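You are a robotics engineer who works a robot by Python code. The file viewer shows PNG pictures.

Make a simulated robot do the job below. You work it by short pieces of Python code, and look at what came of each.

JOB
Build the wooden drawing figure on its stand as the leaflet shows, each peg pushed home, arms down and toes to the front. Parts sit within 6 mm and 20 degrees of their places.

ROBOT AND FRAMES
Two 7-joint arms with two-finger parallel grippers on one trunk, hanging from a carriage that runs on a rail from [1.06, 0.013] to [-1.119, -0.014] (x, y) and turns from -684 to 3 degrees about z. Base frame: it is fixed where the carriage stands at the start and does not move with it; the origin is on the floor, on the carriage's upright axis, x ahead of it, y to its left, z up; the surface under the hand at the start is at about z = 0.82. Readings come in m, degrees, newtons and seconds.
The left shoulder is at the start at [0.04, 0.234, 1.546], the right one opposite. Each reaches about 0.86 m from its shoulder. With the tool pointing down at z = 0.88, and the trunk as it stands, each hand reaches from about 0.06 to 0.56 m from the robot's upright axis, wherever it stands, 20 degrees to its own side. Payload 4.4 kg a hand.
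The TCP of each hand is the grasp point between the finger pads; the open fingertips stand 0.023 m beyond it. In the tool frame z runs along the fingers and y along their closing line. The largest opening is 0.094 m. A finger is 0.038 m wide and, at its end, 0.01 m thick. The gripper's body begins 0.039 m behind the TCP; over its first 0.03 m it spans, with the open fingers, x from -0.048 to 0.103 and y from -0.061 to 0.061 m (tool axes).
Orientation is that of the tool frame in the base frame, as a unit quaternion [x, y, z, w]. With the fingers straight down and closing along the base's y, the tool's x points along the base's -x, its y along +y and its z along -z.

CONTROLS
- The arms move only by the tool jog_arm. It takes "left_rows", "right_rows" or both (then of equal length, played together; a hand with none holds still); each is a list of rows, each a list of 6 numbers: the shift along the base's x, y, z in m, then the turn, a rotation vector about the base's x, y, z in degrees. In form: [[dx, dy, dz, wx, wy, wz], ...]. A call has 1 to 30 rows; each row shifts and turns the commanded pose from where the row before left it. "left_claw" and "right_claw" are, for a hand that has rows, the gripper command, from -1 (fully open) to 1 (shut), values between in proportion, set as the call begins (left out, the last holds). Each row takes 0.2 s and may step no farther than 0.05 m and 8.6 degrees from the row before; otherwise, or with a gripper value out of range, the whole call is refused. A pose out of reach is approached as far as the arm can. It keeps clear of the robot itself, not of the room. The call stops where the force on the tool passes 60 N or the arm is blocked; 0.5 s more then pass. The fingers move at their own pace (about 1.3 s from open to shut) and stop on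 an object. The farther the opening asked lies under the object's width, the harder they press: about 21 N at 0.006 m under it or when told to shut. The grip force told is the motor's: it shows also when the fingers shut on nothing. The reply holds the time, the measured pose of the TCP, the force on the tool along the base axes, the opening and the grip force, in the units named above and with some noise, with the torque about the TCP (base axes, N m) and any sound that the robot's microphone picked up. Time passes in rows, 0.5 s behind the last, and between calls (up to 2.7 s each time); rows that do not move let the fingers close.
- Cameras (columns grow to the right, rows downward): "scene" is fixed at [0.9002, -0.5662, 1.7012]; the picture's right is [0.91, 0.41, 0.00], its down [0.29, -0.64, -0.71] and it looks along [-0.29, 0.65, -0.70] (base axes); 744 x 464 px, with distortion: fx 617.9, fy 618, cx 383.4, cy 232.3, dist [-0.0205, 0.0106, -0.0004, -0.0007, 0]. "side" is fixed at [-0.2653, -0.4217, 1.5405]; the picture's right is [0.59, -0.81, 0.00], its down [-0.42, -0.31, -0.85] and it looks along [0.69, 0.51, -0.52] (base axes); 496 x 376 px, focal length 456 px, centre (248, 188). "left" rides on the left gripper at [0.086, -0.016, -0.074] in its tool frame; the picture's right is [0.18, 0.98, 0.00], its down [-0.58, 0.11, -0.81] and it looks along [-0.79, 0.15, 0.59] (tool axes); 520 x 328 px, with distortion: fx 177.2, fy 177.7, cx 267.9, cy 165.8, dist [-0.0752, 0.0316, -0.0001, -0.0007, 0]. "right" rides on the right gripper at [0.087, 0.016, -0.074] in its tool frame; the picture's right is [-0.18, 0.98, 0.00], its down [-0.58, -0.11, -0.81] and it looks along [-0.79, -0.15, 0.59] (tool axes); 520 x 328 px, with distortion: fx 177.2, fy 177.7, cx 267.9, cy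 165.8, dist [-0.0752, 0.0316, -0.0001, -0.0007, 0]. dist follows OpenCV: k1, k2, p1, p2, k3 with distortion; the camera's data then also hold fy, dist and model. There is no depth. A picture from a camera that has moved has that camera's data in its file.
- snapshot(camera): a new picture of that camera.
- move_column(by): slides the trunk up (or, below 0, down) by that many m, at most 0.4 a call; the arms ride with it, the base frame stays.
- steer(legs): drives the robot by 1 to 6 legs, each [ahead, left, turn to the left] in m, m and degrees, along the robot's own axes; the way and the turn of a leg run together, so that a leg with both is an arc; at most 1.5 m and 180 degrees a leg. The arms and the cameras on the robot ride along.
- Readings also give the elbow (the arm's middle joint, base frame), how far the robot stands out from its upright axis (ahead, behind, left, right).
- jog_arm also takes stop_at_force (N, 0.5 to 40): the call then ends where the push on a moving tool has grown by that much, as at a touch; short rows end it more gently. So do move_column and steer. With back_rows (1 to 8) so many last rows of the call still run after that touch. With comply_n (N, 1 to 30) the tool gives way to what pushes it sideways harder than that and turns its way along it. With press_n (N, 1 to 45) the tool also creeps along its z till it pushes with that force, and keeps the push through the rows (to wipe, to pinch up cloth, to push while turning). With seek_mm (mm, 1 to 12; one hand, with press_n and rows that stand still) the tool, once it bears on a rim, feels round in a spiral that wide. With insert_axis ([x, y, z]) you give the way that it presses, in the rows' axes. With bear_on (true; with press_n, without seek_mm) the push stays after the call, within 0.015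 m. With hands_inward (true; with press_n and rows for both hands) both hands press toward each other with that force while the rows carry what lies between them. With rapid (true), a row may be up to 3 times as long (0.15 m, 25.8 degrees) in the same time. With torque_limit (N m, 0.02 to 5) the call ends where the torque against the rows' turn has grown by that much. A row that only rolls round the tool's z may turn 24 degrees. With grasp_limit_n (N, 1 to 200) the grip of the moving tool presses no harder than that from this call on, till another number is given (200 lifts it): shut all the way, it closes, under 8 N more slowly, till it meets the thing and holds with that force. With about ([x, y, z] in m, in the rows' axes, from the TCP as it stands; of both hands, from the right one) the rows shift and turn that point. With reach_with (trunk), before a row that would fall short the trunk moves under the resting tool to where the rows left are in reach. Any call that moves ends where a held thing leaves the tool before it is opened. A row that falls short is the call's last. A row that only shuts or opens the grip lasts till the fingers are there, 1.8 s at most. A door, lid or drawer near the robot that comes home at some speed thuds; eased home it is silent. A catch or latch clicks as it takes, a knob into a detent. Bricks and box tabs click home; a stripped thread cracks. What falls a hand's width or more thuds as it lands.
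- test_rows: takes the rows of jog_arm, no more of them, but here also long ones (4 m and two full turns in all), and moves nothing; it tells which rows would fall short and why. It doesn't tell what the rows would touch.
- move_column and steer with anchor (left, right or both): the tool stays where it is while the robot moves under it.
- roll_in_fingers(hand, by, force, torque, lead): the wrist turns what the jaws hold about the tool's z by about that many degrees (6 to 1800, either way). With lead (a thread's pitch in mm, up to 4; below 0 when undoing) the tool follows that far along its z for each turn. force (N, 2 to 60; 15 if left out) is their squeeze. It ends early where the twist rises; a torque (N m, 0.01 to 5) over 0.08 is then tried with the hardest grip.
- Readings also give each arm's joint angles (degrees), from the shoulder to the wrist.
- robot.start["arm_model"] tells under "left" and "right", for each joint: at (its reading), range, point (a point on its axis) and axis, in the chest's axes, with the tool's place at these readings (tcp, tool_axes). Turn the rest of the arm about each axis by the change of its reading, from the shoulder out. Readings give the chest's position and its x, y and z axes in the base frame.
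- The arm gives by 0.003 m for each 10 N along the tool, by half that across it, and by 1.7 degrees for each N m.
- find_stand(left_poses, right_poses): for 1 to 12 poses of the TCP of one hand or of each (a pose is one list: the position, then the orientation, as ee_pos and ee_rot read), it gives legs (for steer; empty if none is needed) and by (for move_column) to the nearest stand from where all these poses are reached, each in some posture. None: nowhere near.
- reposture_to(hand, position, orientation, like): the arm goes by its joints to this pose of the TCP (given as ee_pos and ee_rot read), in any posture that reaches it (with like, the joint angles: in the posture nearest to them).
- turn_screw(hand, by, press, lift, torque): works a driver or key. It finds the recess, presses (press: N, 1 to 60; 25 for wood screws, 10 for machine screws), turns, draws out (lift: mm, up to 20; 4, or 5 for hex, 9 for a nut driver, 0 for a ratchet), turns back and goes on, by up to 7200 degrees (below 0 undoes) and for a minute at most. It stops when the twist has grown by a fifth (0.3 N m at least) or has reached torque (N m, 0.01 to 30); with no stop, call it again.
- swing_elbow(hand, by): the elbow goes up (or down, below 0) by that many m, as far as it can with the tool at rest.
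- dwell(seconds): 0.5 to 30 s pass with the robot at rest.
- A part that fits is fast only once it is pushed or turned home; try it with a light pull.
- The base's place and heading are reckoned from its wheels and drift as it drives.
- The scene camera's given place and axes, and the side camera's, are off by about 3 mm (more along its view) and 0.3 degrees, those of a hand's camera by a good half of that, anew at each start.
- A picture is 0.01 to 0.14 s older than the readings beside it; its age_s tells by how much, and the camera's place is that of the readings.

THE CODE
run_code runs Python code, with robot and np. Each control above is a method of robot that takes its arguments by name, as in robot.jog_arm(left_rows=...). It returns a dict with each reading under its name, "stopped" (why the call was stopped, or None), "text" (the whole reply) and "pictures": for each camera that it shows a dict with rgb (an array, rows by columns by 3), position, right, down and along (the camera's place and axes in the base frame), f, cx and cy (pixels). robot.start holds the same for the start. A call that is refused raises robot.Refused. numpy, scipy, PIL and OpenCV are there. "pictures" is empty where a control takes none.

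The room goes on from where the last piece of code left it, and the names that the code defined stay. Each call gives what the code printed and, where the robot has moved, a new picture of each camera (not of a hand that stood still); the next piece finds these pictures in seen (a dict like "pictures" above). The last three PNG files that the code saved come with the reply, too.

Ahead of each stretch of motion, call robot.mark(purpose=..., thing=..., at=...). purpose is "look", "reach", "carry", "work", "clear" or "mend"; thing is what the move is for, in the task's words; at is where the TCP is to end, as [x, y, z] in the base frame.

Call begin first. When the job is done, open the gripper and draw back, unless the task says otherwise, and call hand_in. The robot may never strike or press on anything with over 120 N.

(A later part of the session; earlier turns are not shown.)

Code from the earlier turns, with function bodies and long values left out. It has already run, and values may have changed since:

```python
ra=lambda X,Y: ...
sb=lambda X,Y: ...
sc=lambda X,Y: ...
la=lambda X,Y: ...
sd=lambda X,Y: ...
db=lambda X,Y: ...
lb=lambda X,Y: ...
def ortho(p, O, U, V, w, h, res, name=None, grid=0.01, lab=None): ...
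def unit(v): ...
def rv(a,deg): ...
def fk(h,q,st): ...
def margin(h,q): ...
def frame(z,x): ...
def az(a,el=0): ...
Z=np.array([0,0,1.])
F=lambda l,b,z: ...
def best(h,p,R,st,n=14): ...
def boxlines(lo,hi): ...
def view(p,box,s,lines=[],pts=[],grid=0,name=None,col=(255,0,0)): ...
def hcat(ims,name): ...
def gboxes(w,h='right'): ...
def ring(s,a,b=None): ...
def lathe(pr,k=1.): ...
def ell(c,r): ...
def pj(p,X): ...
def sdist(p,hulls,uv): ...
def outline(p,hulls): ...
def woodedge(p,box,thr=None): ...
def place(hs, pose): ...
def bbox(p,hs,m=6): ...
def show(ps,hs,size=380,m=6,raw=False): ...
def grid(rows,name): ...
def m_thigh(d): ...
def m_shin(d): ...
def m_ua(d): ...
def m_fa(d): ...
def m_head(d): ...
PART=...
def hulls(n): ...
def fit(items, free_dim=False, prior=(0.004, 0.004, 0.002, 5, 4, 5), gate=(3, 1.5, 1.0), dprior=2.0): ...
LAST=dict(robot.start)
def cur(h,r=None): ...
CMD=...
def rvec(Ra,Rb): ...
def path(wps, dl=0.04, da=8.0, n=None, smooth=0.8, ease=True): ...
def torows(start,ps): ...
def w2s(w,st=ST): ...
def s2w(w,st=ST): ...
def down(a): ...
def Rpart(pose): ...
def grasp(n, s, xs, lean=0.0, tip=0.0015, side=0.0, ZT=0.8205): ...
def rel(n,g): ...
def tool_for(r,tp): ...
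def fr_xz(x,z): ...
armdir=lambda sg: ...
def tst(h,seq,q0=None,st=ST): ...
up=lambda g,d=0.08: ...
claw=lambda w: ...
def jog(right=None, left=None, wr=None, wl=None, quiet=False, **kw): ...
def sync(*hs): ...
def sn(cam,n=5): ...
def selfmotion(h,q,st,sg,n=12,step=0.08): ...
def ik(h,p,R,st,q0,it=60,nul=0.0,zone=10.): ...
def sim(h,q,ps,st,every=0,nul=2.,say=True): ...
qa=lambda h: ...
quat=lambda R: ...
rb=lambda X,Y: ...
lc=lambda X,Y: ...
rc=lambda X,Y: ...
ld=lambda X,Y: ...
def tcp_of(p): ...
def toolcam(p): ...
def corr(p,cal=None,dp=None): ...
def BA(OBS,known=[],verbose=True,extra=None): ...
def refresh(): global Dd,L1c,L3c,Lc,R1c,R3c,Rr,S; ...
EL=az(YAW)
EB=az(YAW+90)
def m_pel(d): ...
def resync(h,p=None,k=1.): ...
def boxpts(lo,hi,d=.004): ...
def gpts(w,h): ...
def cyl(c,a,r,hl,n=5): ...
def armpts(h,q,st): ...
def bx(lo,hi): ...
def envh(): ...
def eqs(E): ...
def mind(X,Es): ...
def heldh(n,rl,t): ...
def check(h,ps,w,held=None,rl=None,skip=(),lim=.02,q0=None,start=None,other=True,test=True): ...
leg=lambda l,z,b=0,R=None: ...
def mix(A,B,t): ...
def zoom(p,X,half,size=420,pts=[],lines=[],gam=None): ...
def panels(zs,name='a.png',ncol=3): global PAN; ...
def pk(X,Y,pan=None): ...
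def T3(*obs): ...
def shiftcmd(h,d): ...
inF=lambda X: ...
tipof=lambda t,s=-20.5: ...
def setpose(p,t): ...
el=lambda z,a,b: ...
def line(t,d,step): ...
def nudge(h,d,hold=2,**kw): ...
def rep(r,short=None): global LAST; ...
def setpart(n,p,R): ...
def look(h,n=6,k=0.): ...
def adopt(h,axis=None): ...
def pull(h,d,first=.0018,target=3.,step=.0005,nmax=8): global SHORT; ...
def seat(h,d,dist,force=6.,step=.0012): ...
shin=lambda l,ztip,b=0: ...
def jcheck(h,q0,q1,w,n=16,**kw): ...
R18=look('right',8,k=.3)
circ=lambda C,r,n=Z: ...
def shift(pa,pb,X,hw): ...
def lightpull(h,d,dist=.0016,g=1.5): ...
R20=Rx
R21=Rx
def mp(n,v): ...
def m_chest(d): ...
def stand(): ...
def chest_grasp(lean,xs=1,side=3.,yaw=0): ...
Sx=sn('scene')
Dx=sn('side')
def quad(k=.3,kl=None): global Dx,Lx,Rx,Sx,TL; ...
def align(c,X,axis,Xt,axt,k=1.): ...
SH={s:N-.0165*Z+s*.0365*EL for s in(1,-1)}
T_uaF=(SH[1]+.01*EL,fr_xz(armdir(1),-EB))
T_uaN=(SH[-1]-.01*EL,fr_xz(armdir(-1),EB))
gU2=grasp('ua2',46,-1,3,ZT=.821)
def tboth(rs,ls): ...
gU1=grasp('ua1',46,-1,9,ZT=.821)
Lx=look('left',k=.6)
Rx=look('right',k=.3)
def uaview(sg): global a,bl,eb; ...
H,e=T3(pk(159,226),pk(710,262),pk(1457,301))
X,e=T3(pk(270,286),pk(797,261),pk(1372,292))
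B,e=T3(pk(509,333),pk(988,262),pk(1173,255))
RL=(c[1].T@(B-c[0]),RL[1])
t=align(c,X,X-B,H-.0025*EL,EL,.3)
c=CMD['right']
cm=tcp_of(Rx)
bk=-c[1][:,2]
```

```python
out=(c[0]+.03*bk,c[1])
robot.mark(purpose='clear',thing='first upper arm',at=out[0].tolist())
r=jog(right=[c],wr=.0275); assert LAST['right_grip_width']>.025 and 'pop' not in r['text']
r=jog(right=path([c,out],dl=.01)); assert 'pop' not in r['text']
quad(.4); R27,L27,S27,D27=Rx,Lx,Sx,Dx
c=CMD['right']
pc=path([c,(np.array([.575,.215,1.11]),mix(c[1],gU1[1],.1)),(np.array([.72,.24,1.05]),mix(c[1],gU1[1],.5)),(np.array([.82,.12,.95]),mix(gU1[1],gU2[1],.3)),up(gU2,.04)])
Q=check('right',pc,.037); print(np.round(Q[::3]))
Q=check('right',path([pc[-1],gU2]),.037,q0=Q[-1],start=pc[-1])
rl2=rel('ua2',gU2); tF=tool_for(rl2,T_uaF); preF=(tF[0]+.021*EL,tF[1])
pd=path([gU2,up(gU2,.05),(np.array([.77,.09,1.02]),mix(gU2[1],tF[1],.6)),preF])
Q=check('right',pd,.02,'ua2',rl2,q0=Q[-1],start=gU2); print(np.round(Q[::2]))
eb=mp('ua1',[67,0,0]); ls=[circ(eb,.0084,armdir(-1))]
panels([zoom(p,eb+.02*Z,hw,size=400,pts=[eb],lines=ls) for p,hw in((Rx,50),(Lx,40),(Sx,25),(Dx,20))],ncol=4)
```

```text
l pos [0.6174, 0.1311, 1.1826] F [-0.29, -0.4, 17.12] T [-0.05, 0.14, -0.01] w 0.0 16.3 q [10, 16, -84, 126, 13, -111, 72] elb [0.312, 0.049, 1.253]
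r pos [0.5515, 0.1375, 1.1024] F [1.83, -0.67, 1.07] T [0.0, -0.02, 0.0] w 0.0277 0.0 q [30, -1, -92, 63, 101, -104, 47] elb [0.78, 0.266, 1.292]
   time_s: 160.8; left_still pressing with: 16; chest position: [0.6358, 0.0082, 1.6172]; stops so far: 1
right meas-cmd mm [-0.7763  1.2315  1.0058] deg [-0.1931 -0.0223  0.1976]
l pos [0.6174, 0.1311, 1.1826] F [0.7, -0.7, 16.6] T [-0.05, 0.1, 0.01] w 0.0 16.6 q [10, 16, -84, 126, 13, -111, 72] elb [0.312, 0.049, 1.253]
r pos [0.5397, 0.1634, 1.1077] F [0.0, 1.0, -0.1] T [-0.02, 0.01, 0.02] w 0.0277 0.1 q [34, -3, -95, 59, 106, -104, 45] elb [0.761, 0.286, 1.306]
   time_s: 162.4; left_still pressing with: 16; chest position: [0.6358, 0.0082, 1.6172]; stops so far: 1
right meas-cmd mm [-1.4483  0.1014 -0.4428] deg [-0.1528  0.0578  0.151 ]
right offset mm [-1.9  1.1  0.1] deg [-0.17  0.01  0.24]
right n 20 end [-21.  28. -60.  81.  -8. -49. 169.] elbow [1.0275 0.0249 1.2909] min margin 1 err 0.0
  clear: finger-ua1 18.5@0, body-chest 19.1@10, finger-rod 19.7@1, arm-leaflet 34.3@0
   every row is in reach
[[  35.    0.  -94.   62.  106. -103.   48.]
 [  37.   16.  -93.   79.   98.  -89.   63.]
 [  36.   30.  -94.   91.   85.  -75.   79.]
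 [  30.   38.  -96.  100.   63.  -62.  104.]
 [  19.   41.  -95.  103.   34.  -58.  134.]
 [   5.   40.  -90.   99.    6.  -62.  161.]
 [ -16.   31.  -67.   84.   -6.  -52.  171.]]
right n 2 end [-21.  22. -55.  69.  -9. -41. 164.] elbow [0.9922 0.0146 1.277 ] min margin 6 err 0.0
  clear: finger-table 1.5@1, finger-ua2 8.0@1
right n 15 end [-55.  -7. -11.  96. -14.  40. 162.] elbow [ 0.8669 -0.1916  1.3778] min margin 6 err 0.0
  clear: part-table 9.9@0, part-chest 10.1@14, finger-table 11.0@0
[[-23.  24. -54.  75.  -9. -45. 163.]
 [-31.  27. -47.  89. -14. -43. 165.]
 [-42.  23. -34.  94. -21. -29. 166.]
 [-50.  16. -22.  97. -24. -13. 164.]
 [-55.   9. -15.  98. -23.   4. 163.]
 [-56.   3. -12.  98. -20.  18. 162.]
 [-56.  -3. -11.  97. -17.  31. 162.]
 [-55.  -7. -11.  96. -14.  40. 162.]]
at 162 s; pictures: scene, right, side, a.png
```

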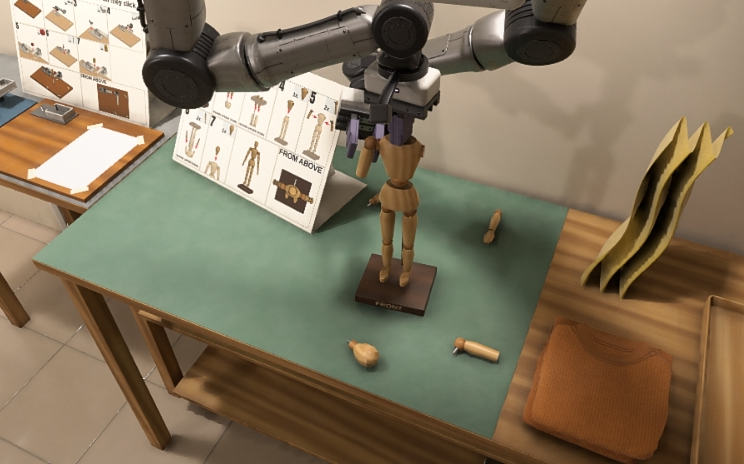

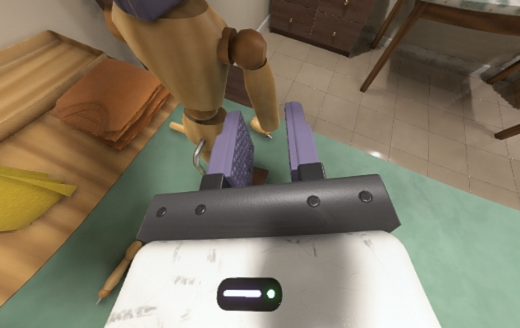

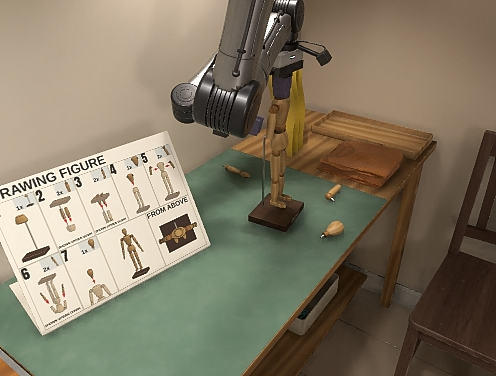

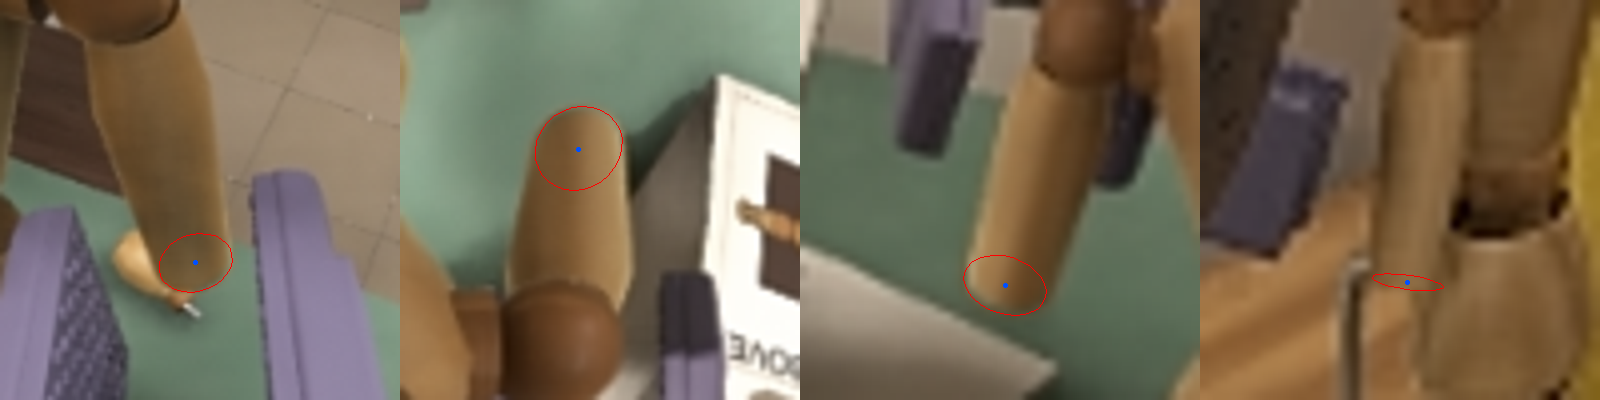

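```python
pc=path([c,(np.array([.575,.22,1.115]),mix(c[1],gU1[1],.1)),(np.array([.73,.245,1.05]),mix(c[1],gU1[1],.45)),(np.array([.825,.10,.95]),gU1[1]),up(gU2,.04)])
Q=check('right',pc,.037)
qg=check('right',path([pc[-1],gU2]),.037,q0=Q[-1],start=pc[-1])[-1]
qg2=ik('right',*gU2,stand(),qg+[-8,-5,20,0,-10,0,-10],100)[0]; print(qg2)
for q0 in(qg,qg2):
  for A_,E_ in((165,-45),(150,-45),(175,-35)):
    Rm=frame(az(A_,E_),az(A_+8,E_+90))
    pd=path([gU2,up(gU2,.05),(np.array([.76,.09,1.0]),Rm),preF])
    Q=check('right',pd,.02,'ua2',rl2,q0=q0,start=gU2); print(np.round(Q[::3])[:,4:].tolist())
```

```text
right n 21 end [-21.  28. -59.  81.  -8. -49. 169.] elbow [1.0269 0.0225 1.2911] min margin 2 err 0.0
  clear: finger-ua1 19.1@0, arm-leaflet 34.3@0
   every row is in reach
right n 2 end [-21.  22. -55.  69.  -9. -41. 164.] elbow [0.992  0.014  1.2771] min margin 6 err 0.0
  clear: finger-table 1.5@1, finger-ua2 8.0@1
[-27.6843  15.7064 -38.4875  69.1206 -10.421  -39.5283 149.1205]
right n 16 end [-53.  -1. -17.  96.   1.  39. 150.] elbow [ 0.9029 -0.18    1.3686] min margin 9 err 0.0
  clear: part-table 10.1@0, part-chest 10.1@15, finger-table 11.3@0
[[-9.0, -45.0, 163.0], [-4.0, -35.0, 163.0], [4.0, -13.0, 163.0], [-0.0, 5.0, 160.0], [-1.0, 23.0, 154.0], [1.0, 39.0, 150.0]]
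right n 16 end [-53.  -2. -16.  96.  -2.  39. 152.] elbow [ 0.8969 -0.1824  1.3702] min margin 8 err 0.0
  clear: part-table 9.7@0, part-chest 10.1@15, finger-table 10.9@0
[[-9.0, -44.0, 163.0], [-8.0, -37.0, 164.0], [-2.0, -17.0, 164.0], [-0.0, 2.0, 162.0], [-3.0, 22.0, 156.0], [-2.0, 39.0, 152.0]]
right n 18 end [-51.   5. -24.  96.  15.  40. 140.] elbow [ 0.934  -0.164   1.3592] min margin 9 err 0.0
  clear: part-table 9.9@0, part-chest 10.1@17, finger-table 11.0@0
[[-9.0, -45.0, 163.0], [-1.0, -35.0, 161.0], [9.0, -10.0, 160.0], [11.0, 10.0, 159.0], [12.0, 19.0, 149.0], [14.0, 32.0, 142.0]]
right n 16 end [-51.   4. -23.  96.  13.  39. 141.] elbow [ 0.93   -0.1665  1.3605] min margin 15 err 0.0
  clear: part-table 10.1@0, part-chest 10.1@15, finger-table 11.3@0
[[-10.0, -43.0, 149.0], [2.0, -35.0, 148.0], [15.0, -13.0, 149.0], [13.0, 5.0, 147.0], [12.0, 23.0, 143.0], [13.0, 39.0, 141.0]]
right n 16 end [-53.  -0. -18.  96.   2.  39. 150.] elbow [ 0.9049 -0.1792  1.368 ] min margin 13 err 0.0
  clear: part-table 9.7@0, part-chest 10.1@15, finger-table 10.9@0
[[-10.0, -43.0, 149.0], [-4.0, -36.0, 152.0], [3.0, -17.0, 157.0], [3.0, 2.0, 158.0], [1.0, 22.0, 153.0], [2.0, 39.0, 150.0]]
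right n 18 end [-46.  13. -35.  96.  35.  44. 125.] elbow [ 0.9773 -0.1291  1.3433] min margin 20 err 0.0
  clear: part-table 9.9@0, part-chest 10.1@17, finger-table 11.0@0
[[-10.0, -43.0, 149.0], [5.0, -35.0, 145.0], [25.0, -11.0, 141.0], [32.0, 11.0, 142.0], [34.0, 22.0, 132.0], [35.0, 36.0, 126.0]]
at 162 s; pictures: scene, side
```

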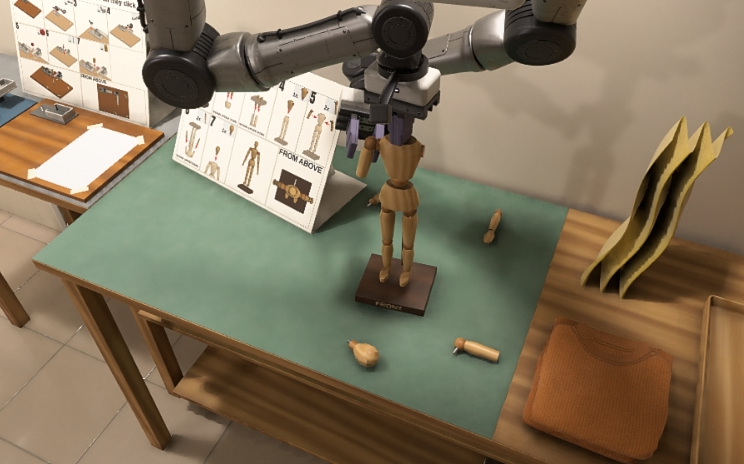

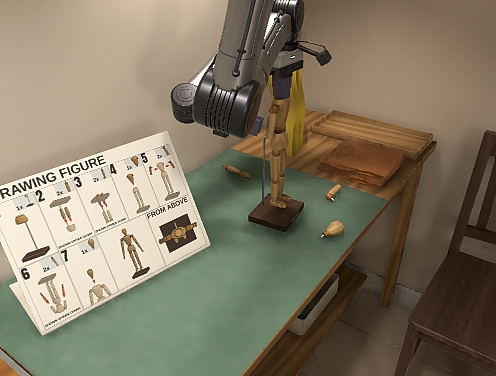

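```python
robot.mark(purpose='reach',thing='second upper arm',at=gU2[0].tolist())
r=jog(right=pc,wr=.037)
Rx=look('right',k=.4)
grid([show([corr(Rx)],hulls('ua2'),500,15,True)],'b.png')
```

```text
l pos [0.6173, 0.1312, 1.1826] F [0.2, 0.1, 17.3] T [-0.07, 0.12, -0.02] w 0.0 17.0 q [10, 16, -84, 126, 13, -111, 72] elb [0.314, 0.047, 1.254]
r pos [0.8132, 0.0542, 0.8851] F [-0.3, 0.1, -0.1] T [0.01, -0.04, 0.03] w 0.0365 0.0 q [-21, 28, -60, 81, -7, -49, 170] elb [1.026, 0.026, 1.292]
   time_s: 167.1; left_still pressing with: 16; chest position: [0.6358, 0.0083, 1.6176]; stops so far: 1
right meas-cmd mm [-1.2016  0.239  -0.7881] deg [-0.2502 -0.0126 -0.4328]
right offset mm [-0.4  1.5 -0.2] deg [-0.21 -0.05 -0.39]
at 167 s; pictures: scene, right, side, b.png
```

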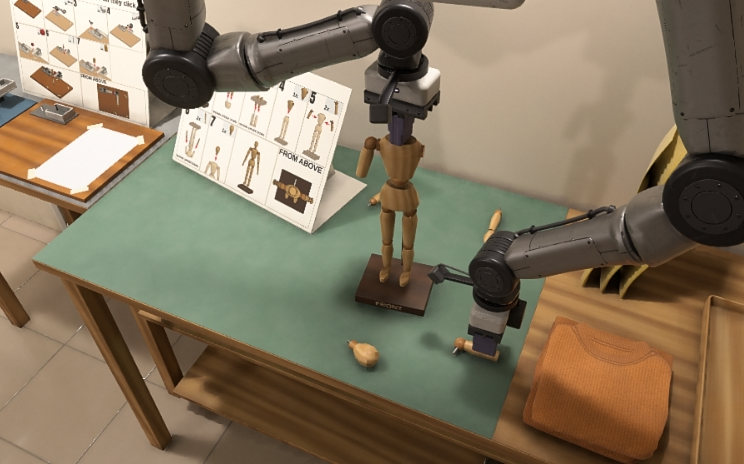

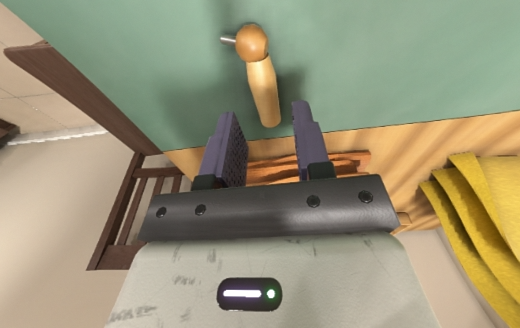

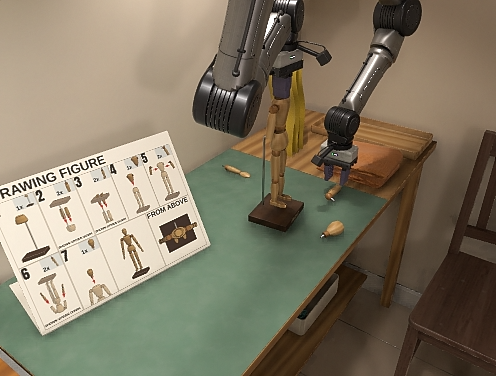

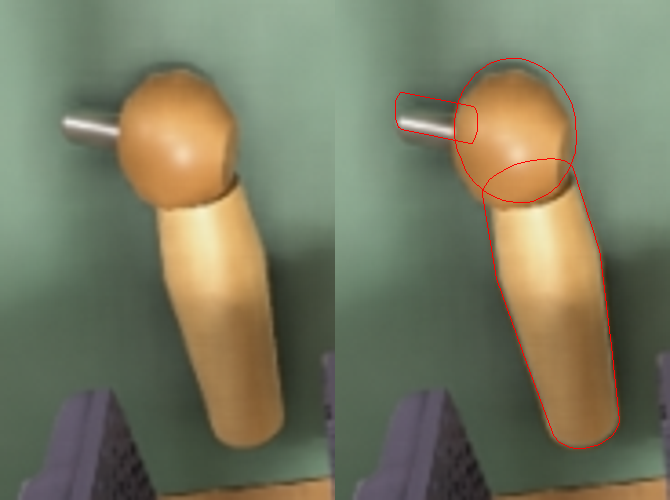

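```python
PART['ua2'][1][:3]+=[.001,0,0]; gU2=grasp('ua2',45,-1,3,ZT=.821)
r=jog(right=path([CMD['right'],gU2],dl=.022)); r=jog(right=[gU2],wr=0)
assert .016<LAST['right_grip_width']<.023 and LAST['right_gripper_force']>15
Rx=look('right',k=.3)
RL=rel('ua2',gU2); tF=tool_for(RL,T_uaF); preF=(tF[0]+.021*EL,tF[1])
pd=path([CMD['right'],up(gU2,.05),(np.array([.76,.09,1.0]),frame(az(178,-35),az(186,55))),preF])
Q=check('right',pd,.02,'ua2',RL)
assert robot.test_rows(right_rows=torows(CMD['right'],pd+[tF]))['text'].startswith('every')
robot.mark(purpose='carry',thing='second upper arm',at=preF[0].tolist())
r=jog(right=pd)
quad(); uaview(1)
```

```text
l pos [0.6173, 0.1312, 1.1826] F [-0.1, 0.5, 16.9] T [-0.04, 0.13, -0.04] w 0.0 16.7 q [10, 16, -84, 126, 13, -111, 72] elb [0.314, 0.047, 1.254]
r pos [0.8146, 0.0522, 0.8448] F [-0.2, 0.2, 0.3] T [0.0, 0.02, 0.0] w 0.0365 0.0 q [-22, 21, -53, 68, -9, -40, 163] elb [0.988, 0.006, 1.276]
   time_s: 168.2; left_still pressing with: 16; chest position: [0.6355, 0.0072, 1.6172]; stops so far: 1
right meas-cmd mm [ 0.1964 -1.7195 -1.0881] deg [0.0847 0.109  0.1437]
l pos [0.6173, 0.1312, 1.1826] F [0.05, 0.09, 16.56] T [-0.06, 0.12, -0.02] w 0.0 16.5 q [10, 16, -84, 126, 13, -111, 72] elb [0.314, 0.047, 1.254]
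r pos [0.8146, 0.0524, 0.8447] F [-0.06, -0.01, -0.03] T [-0.02, 0.04, 0.02] w 0.0187 21.3 q [-22, 21, -53, 68, -9, -40, 163] elb [0.988, 0.006, 1.276]
   time_s: 168.9; left_still pressing with: 16; chest position: [0.6355, 0.0072, 1.6171]; stops so far: 1
right meas-cmd mm [ 0.1964 -1.5195 -1.1881] deg [ 0.0871 -0.0056  0.1436]
right offset mm [ 0.3 -0.9 -1.1] deg [0.13 0.06 0.17]
right n 18 end [-50.   7. -26.  96.  20.  40. 136.] elbow [ 0.9444 -0.1577  1.3563] min margin 10 err 0.0
  clear: part-table 9.8@0, part-chest 10.1@17, finger-table 10.9@0
   every row is in reach
l pos [0.6173, 0.1312, 1.1826] F [-0.4, -0.3, 17.0] T [-0.1, 0.09, -0.05] w 0.0 16.2 q [10, 16, -84, 126, 13, -111, 72] elb [0.311, 0.047, 1.256]
r pos [0.6988, 0.1293, 1.1008] F [0.4, -0.1, 0.8] T [-0.01, 0.0, 0.01] w 0.0187 21.0 q [-46, 13, -35, 96, 35, 44, 124] elb [0.975, -0.129, 1.345]
   time_s: 173.0; left_still pressing with: 16; chest position: [0.6355, 0.0072, 1.6167]; stops so far: 1
right meas-cmd mm [-1.766  -0.5878 -0.0794] deg [-0.1258 -0.185  -0.2205]
right offset mm [-0.8 -0.6  0.2] deg [-0.12 -0.23 -0.23]
at 173 s; pictures: scene, right, side, a.png
```

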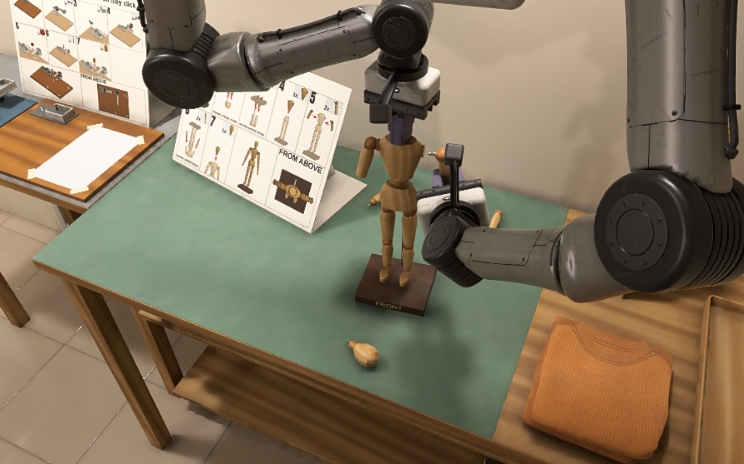

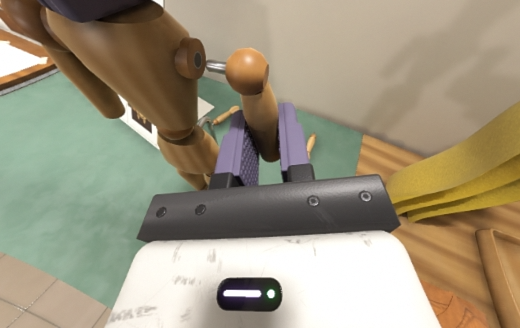

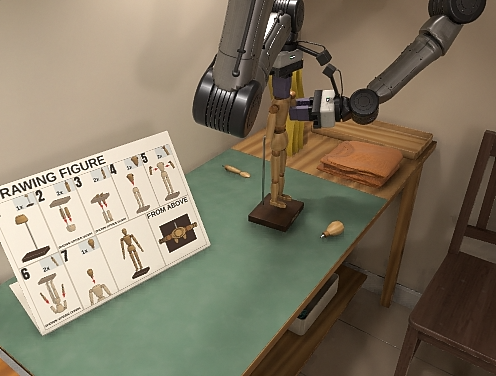

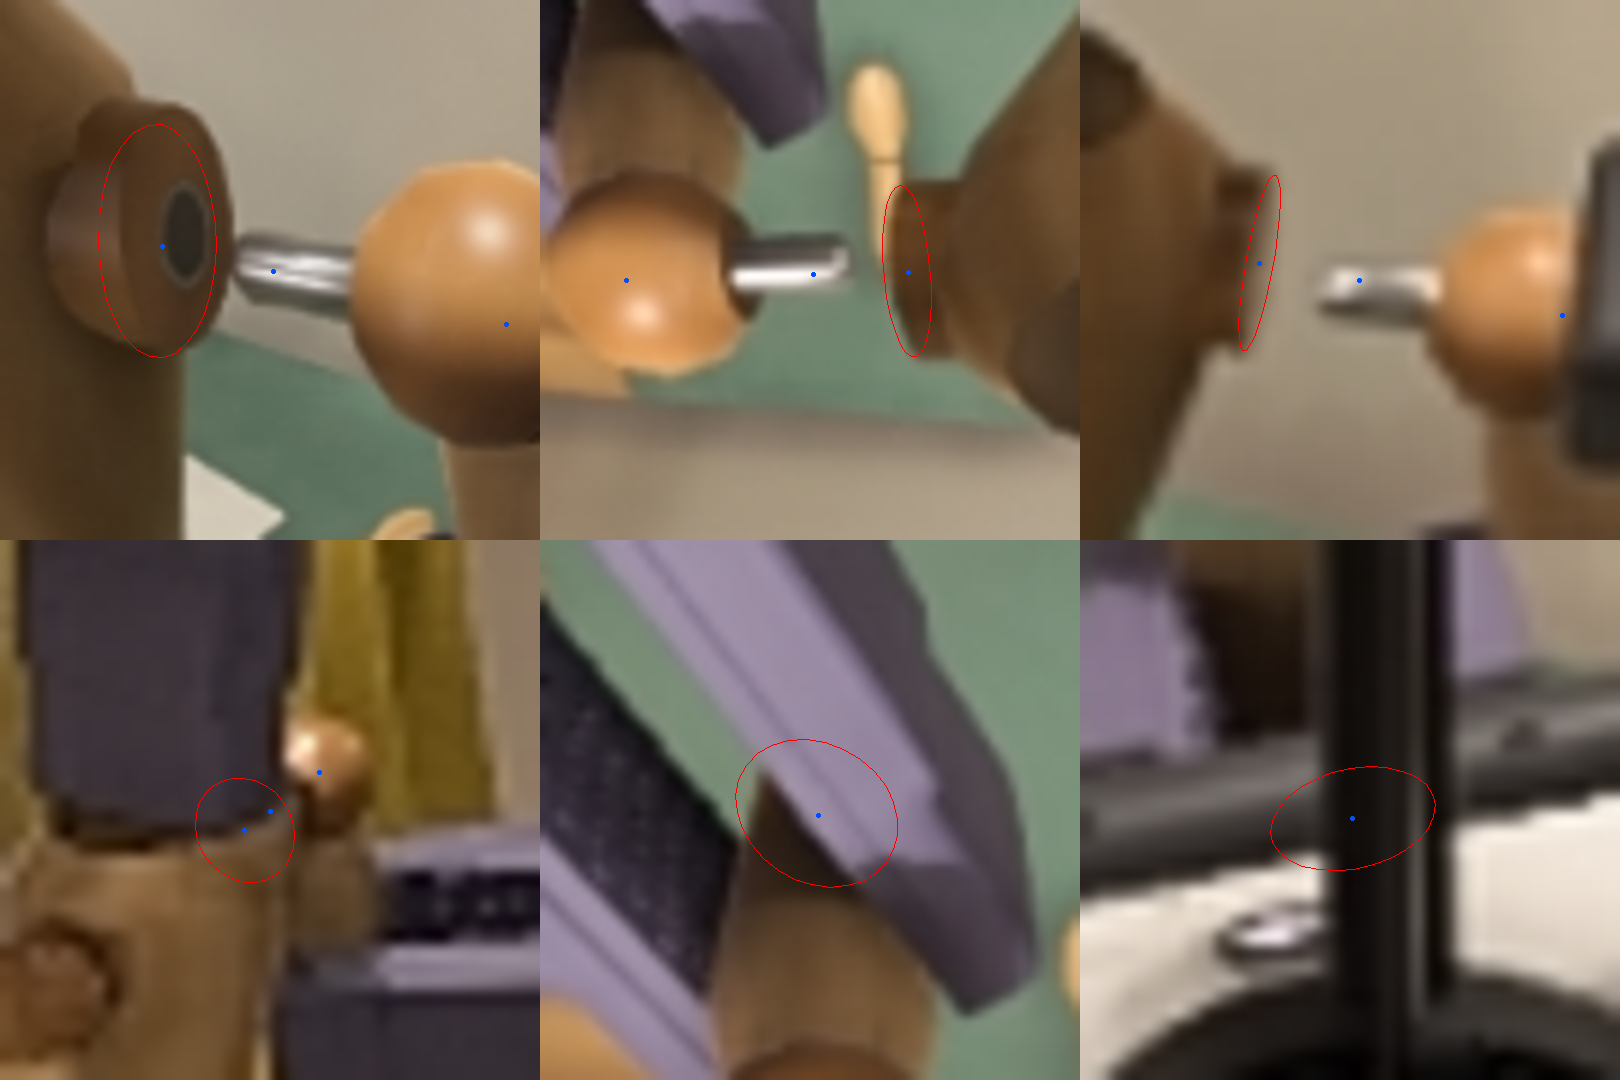

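```python
H,e=T3(pk(184,234),pk(912,268),pk(1257,259)); print('hole',inF(H),e)
X,e=T3(pk(247,267),pk(839,260),pk(1323,286)); print('tip',inF(X),e)
B,e=T3(pk(486,305),pk(655,272),pk(1531,311)); print('ball',inF(B),e,np.linalg.norm(B-X))
print('ball 4 cams',inF(T3(pk(486,305),pk(655,272),pk(1531,311),pk(318,775))[0]))
print('two hand cams',inF(T3(pk(184,234),pk(912,268))[0])-inF(T3(pk(247,267),pk(839,260))[0]),inF(H)-inF(X))
c=CMD['right']; RL=(c[1].T@(B-c[0]),RL[1]); SHF=SH[1]; SH[1]=H
t=align(c,X,X-B,H+.0025*EL,-EL,.3); print((t[0]-c[0])*1000)
assert np.linalg.norm(t[0]-c[0])<.009
r=jog(right=path([c,t],dl=.005))
quad(0); uaview(1)
```

```text
hole [  37.0595    1.5348 1141.8239] [np.float64(1.3), np.float64(1.1), np.float64(0.6)]
tip [  44.2716   -0.6006 1141.9189] [np.float64(1.0), np.float64(0.5), np.float64(0.6)]
ball [  64.905     0.2808 1142.4233] [np.float64(1.3), np.float64(1.0), np.float64(0.4)] 0.020658344290135053
ball 4 cams [  64.975    -0.4332 1142.9787]
two hand cams [-7.1733  2.0724 -0.2402] [-7.2121  2.1354 -0.095 ]
turn [-0.0599  0.4154 -0.7334]
[-5.3688  0.882  -0.3792]
l pos [0.6173, 0.1312, 1.1826] F [0.0, -0.3, 16.2] T [-0.07, 0.15, -0.01] w 0.0 16.9 q [10, 16, -84, 126, 13, -111, 72] elb [0.311, 0.047, 1.256]
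r pos [0.6947, 0.13, 1.1005] F [0.2, -0.7, -0.1] T [-0.03, -0.02, -0.01] w 0.0187 21.3 q [-46, 12, -35, 95, 35, 44, 124] elb [0.97, -0.131, 1.345]
   time_s: 173.8; left_still pressing with: 16; chest position: [0.6355, 0.0073, 1.6167]; stops so far: 1
right meas-cmd mm [-0.2552 -0.5929 -0.0752] deg [-0.2497 -0.3522  0.1876]
right offset mm [-0.2 -0.8  0.1] deg [-0.18 -0.27  0.2 ]
at 174 s; pictures: scene, right, side, a.png
```

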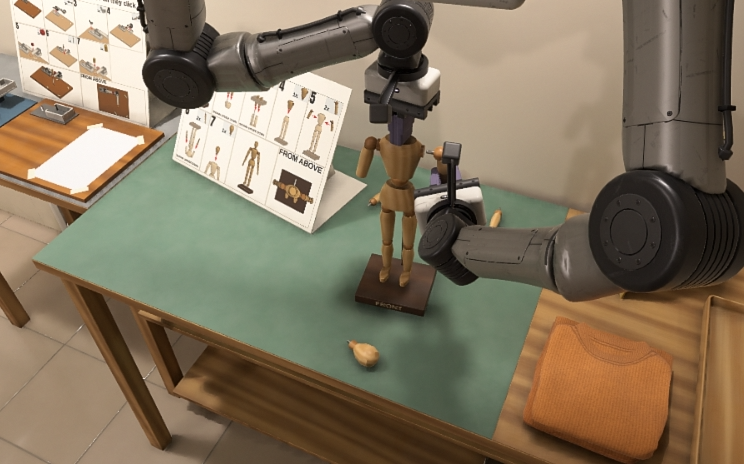

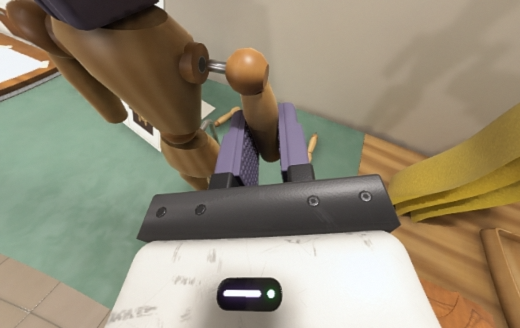

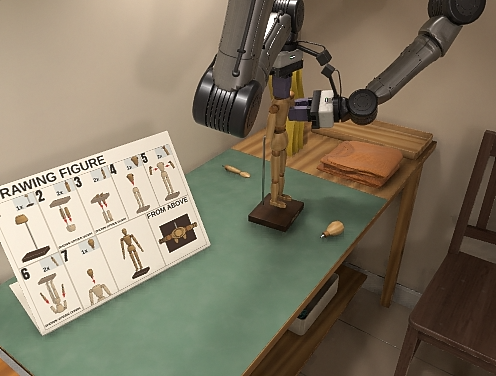

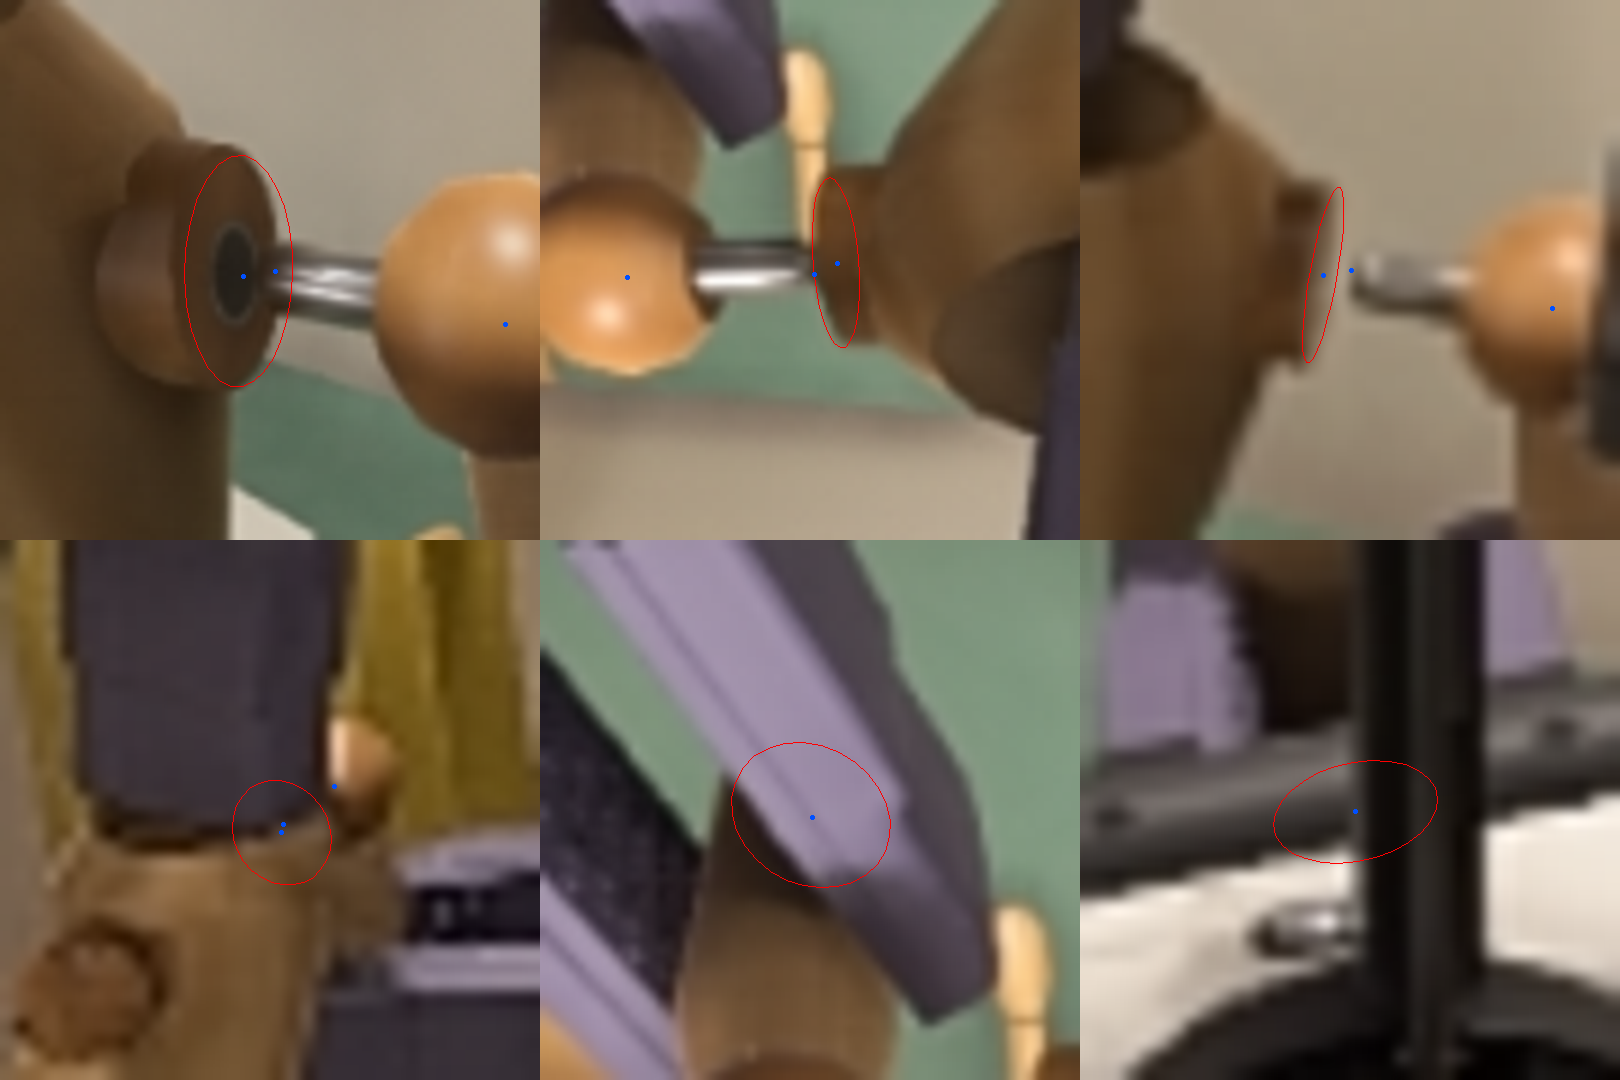

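```python
H,e=T3(pk(234,274),pk(840,256),pk(1319,276)); X,e=T3(pk(271,277),pk(808,263),pk(1357,279)); d=inF(H)-inF(X); print(d,inF(H))
assert np.abs(d[1:]).max()<1.6
c=CMD['right']; t=(c[0]+(.7*d[1]*EB+.7*d[2]*Z)*1e-3-.001*EL,c[1])
robot.mark(purpose='work',thing='second upper arm, peg into the shoulder',at=(c[0]-.0135*EL).tolist())
r=jog(right=[t]+line(t,-.016*EL,.001),stop_at_force=5.5)
if r['stopped']:
    a_=(cur('right')[0]+tcp_of(sn('right',1))[0])/2; CMD['right']=(t[0]+EL*((a_-t[0])@EL),t[1])
quad(0)
panels([zoom(Rx,SH[1]-.02*Z,70,size=540),zoom(Lx,SH[1]-.02*Z,60,size=540),zoom(Sx,SH[1]-.02*Z,30,size=540)])
```

```text
[-3.5472 -0.319  -0.3127] [  36.6531    0.6738 1142.1859]
l pos [0.6173, 0.1312, 1.1826] F [-0.7, 0.6, 16.8] T [-0.09, 0.17, 0.01] w 0.0 16.5 q [10, 16, -84, 126, 13, -111, 72] elb [0.311, 0.047, 1.256]
r pos [0.69, 0.1288, 1.1014] F [1.6, -0.2, -3.4] T [-0.01, -0.09, 0.03] w 0.0187 21.8 q [-46, 12, -35, 95, 35, 44, 124] elb [0.967, -0.134, 1.341]
   time_s: 175.9; left_still pressing with: 16; chest position: [0.6356, 0.0094, 1.6178]; stops so far: 1; stopped in row 8 (right hand): the force on the tool changed by as much as was asked; the commanded pose now lies on the row's line, as far along as the tool got
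right meas-cmd mm [11.8391  0.8528  1.0437] deg [-0.3159 -0.1962 -0.0045]
right offset mm [ 0.1 -0.9  1. ] deg [-0.3  -0.21 -0.05]
at 176 s; pictures: scene, right, side, a.png
```

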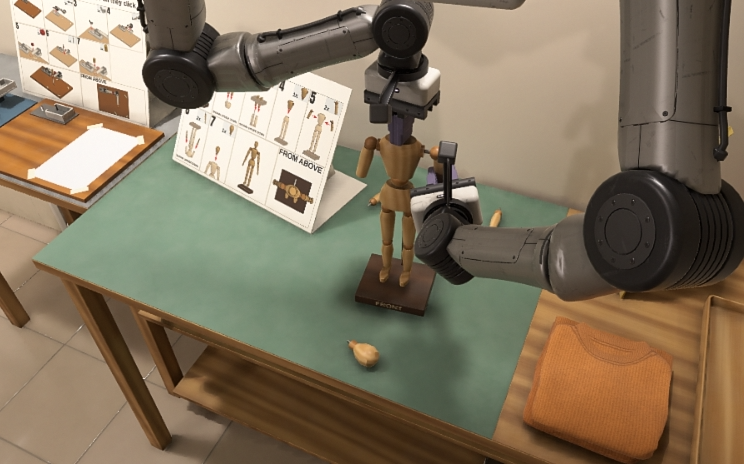

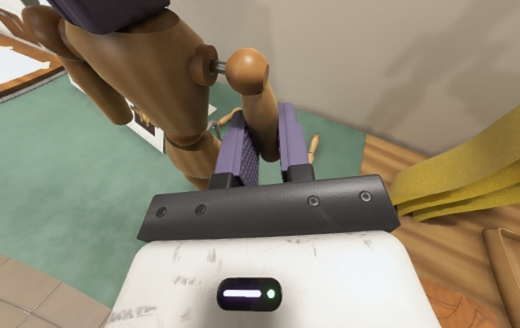

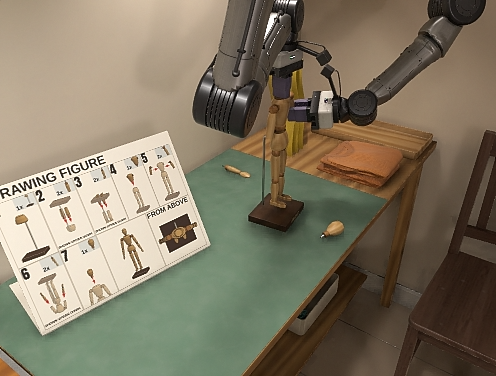

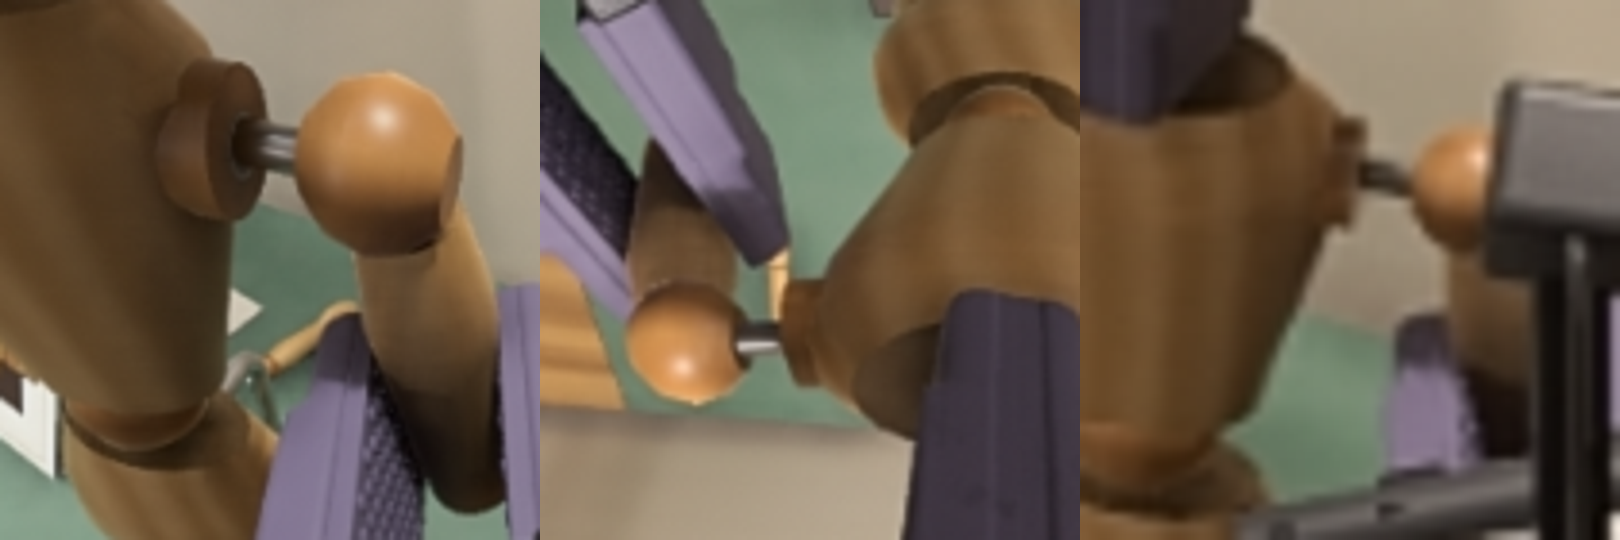

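```python
c=CMD['right']; t=(c[0]-.0011*Z,c[1])
r=jog(right=[t]*3)
r=seat('right',-EL,.012,force=5.5,step=.001)
quad(0)
panels([zoom(Rx,SH[1]-.02*Z,70,size=540),zoom(Lx,SH[1]-.02*Z,60,size=540),zoom(Sx,SH[1]-.02*Z,30,size=540)])
```

```text
l pos [0.6173, 0.1312, 1.1826] F [-0.27, -0.31, 16.63] T [-0.13, 0.14, 0.02] w 0.0 16.3 q [10, 16, -84, 126, 13, -111, 72] elb [0.311, 0.047, 1.256]
r pos [0.6901, 0.129, 1.1013] F [0.93, 0.36, -2.07] T [-0.03, -0.02, 0.02] w 0.0187 20.6 q [-46, 12, -35, 95, 35, 44, 124] elb [0.968, -0.131, 1.343]
   time_s: 176.6; left_still pressing with: 16; chest position: [0.6356, 0.0094, 1.6179]; stops so far: 1
right meas-cmd mm [ 0.0703 -0.6575  2.0437] deg [-0.1599  0.0071 -0.1664]
l pos [0.6173, 0.1312, 1.1826] F [-0.8, -0.4, 16.7] T [-0.09, 0.12, -0.01] w 0.0 16.5 q [10, 16, -84, 126, 13, -111, 72] elb [0.311, 0.047, 1.256]
r pos [0.6788, 0.1281, 1.1007] F [2.9, 1.5, -3.7] T [-0.03, 0.01, -0.01] w 0.0187 21.5 q [-46, 10, -36, 94, 34, 44, 123] elb [0.961, -0.13, 1.343]
   time_s: 179.7; left_still pressing with: 16; chest position: [0.6357, 0.0095, 1.6178]; heard: snap; stops so far: 1
right meas-cmd mm [0.6476 0.154  1.4437] deg [-0.2285 -0.0615  0.0064]
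right offset mm [1.4 0.4 1.3] deg [-0.26 -0.04 -0.02]
at 180 s; pictures: scene, right, side, a.png
```

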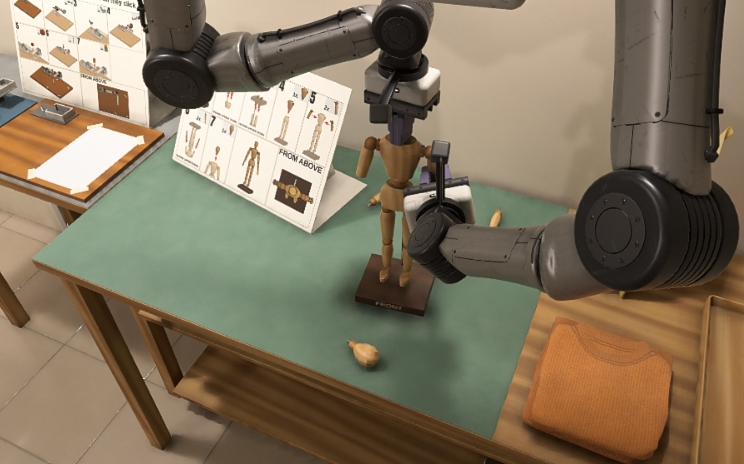

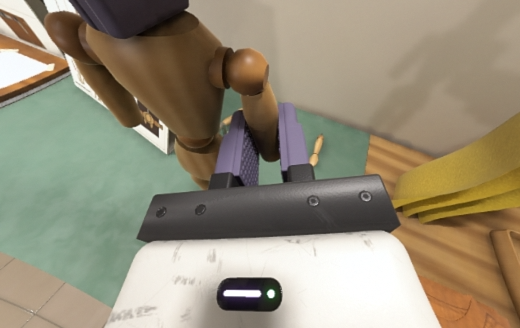

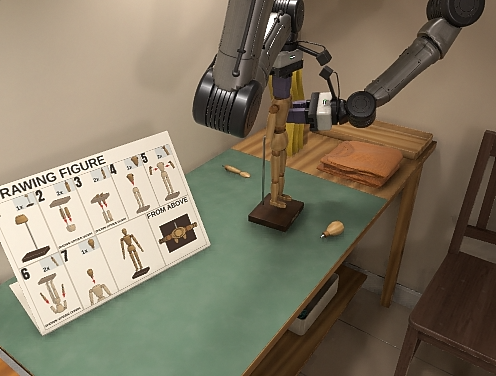

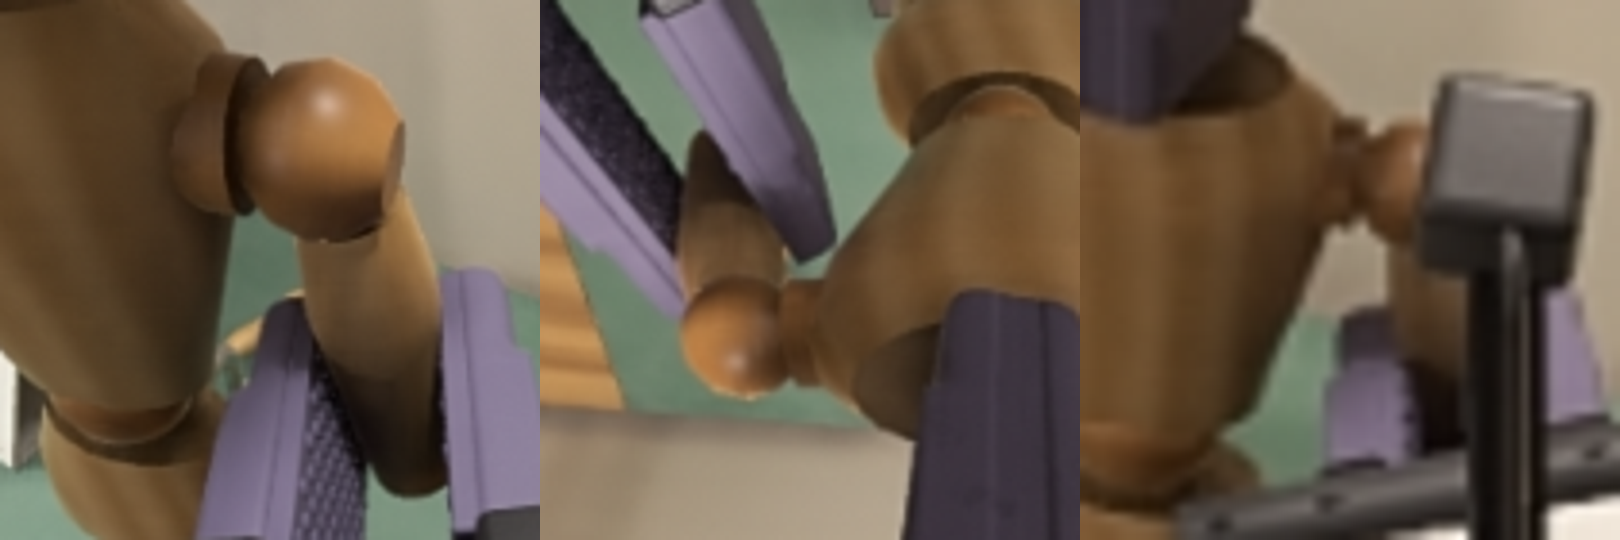

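```python
robot.mark(purpose='work',thing='second upper arm, light pull',at=(CMD['right'][0]+.002*EL).tolist())
ok=pull('right',EL,first=.0013,target=.6,step=.0006,nmax=5)
if ok:
    c=CMD['right']; out=(c[0]-.03*c[1][:,2],c[1])
    robot.mark(purpose='clear',thing='second upper arm',at=out[0].tolist())
    r=jog(right=[c],wr=.0275); assert LAST['right_grip_width']>.025 and 'pop' not in r['text']
    r=jog(right=path([c,out],dl=.01)); assert 'pop' not in r['text']
    quad(.4); R28,L28,S28,D28=Rx,Lx,Sx,Dx
    SH[1]=F(.0368,.0008,1.1422); setpart('ua2',SH[1]+.0098*EL,T_uaF[1])
    eb=mp('ua2',[67,0,0]); ls=[circ(eb,.0084,armdir(1))]
    fp=[mp('fa2',v) for v in([-17,0,0],[0,0,0],[90,0,0])]; fq=[mp('fa1',v) for v in([-17,0,0],[0,0,0],[90,0,0])]
    panels([zoom(p,eb+.02*Z,hw,size=500,pts=[eb],lines=ls) for p,hw in((Rx,50),(Lx,40),(Sx,25))]+[zoom(R18,fp[1]*.5+fp[2]*.5,35,size=500,pts=fp),zoom(R20,fp[1]*.3+fp[2]*.7,62,size=500,pts=fp),zoom(R21,fq[1]*.6+fq[2]*.4,62,size=500,pts=fq)],ncol=3)
```

```text
r [0.679, 0.1283, 1.1008] F [0.6, 0.19, -4.58] T [-0.07, -0.06, 0.1] 0.0187 None None
right meas-cmd mm [-0.4391  0.1686  1.5437] deg [-0.2971 -0.1302  0.1793]
r [0.6789, 0.1283, 1.1007] F [0.88, -0.57, -1.27] T [-0.02, -0.04, 0.1] 0.0187 None None
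right meas-cmd mm [-1.133   0.083   1.4437] deg [-0.2097  0.0045  0.1904]
r [0.679, 0.1284, 1.1007] F [-1.82, -1.39, -0.08] T [0.0, -0.1, 0.15] 0.0187 None None
right meas-cmd mm [-1.6268  0.0974  1.4437] deg [-0.2012 -0.1024  0.3055]
HOLDS 1.9996469581028373 after 0.0024999999999999996
l pos [0.6173, 0.1312, 1.1826] F [0.51, -0.15, 16.58] T [-0.04, 0.11, -0.02] w 0.0 16.6 q [10, 16, -84, 126, 13, -111, 72] elb [0.311, 0.047, 1.256]
r pos [0.6815, 0.1289, 1.1001] F [-1.58, -0.99, 0.93] T [-0.02, 0.0, -0.02] w 0.0278 0.0 q [-46, 11, -36, 94, 35, 44, 123] elb [0.961, -0.134, 1.337]
   time_s: 182.6; left_still pressing with: 16; chest position: [0.6356, 0.0095, 1.6178]; stops so far: 1
right meas-cmd mm [0.8732 0.5974 0.8437] deg [-0.0641  0.0349 -0.0402]
l pos [0.6173, 0.1312, 1.1826] F [-0.3, 0.0, 16.1] T [-0.05, 0.14, 0.04] w 0.0 16.6 q [10, 16, -84, 126, 13, -111, 72] elb [0.311, 0.047, 1.256]
r pos [0.6914, 0.1017, 1.1036] F [-0.8, 0.0, 0.0] T [-0.03, -0.02, -0.01] w 0.0278 0.1 q [-48, 12, -37, 94, 34, 48, 124] elb [0.971, -0.141, 1.35]
   time_s: 184.0; left_still pressing with: 16; chest position: [0.6356, 0.0095, 1.6179]; stops so far: 1
right meas-cmd mm [-0.9253  0.7657  0.5852] deg [-0.1599  0.0071 -0.1664]
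right offset mm [-0.   1.7  1. ] deg [-0.08 -0.08 -0.13]
at 184 s; pictures: scene, right, side, a.png
```

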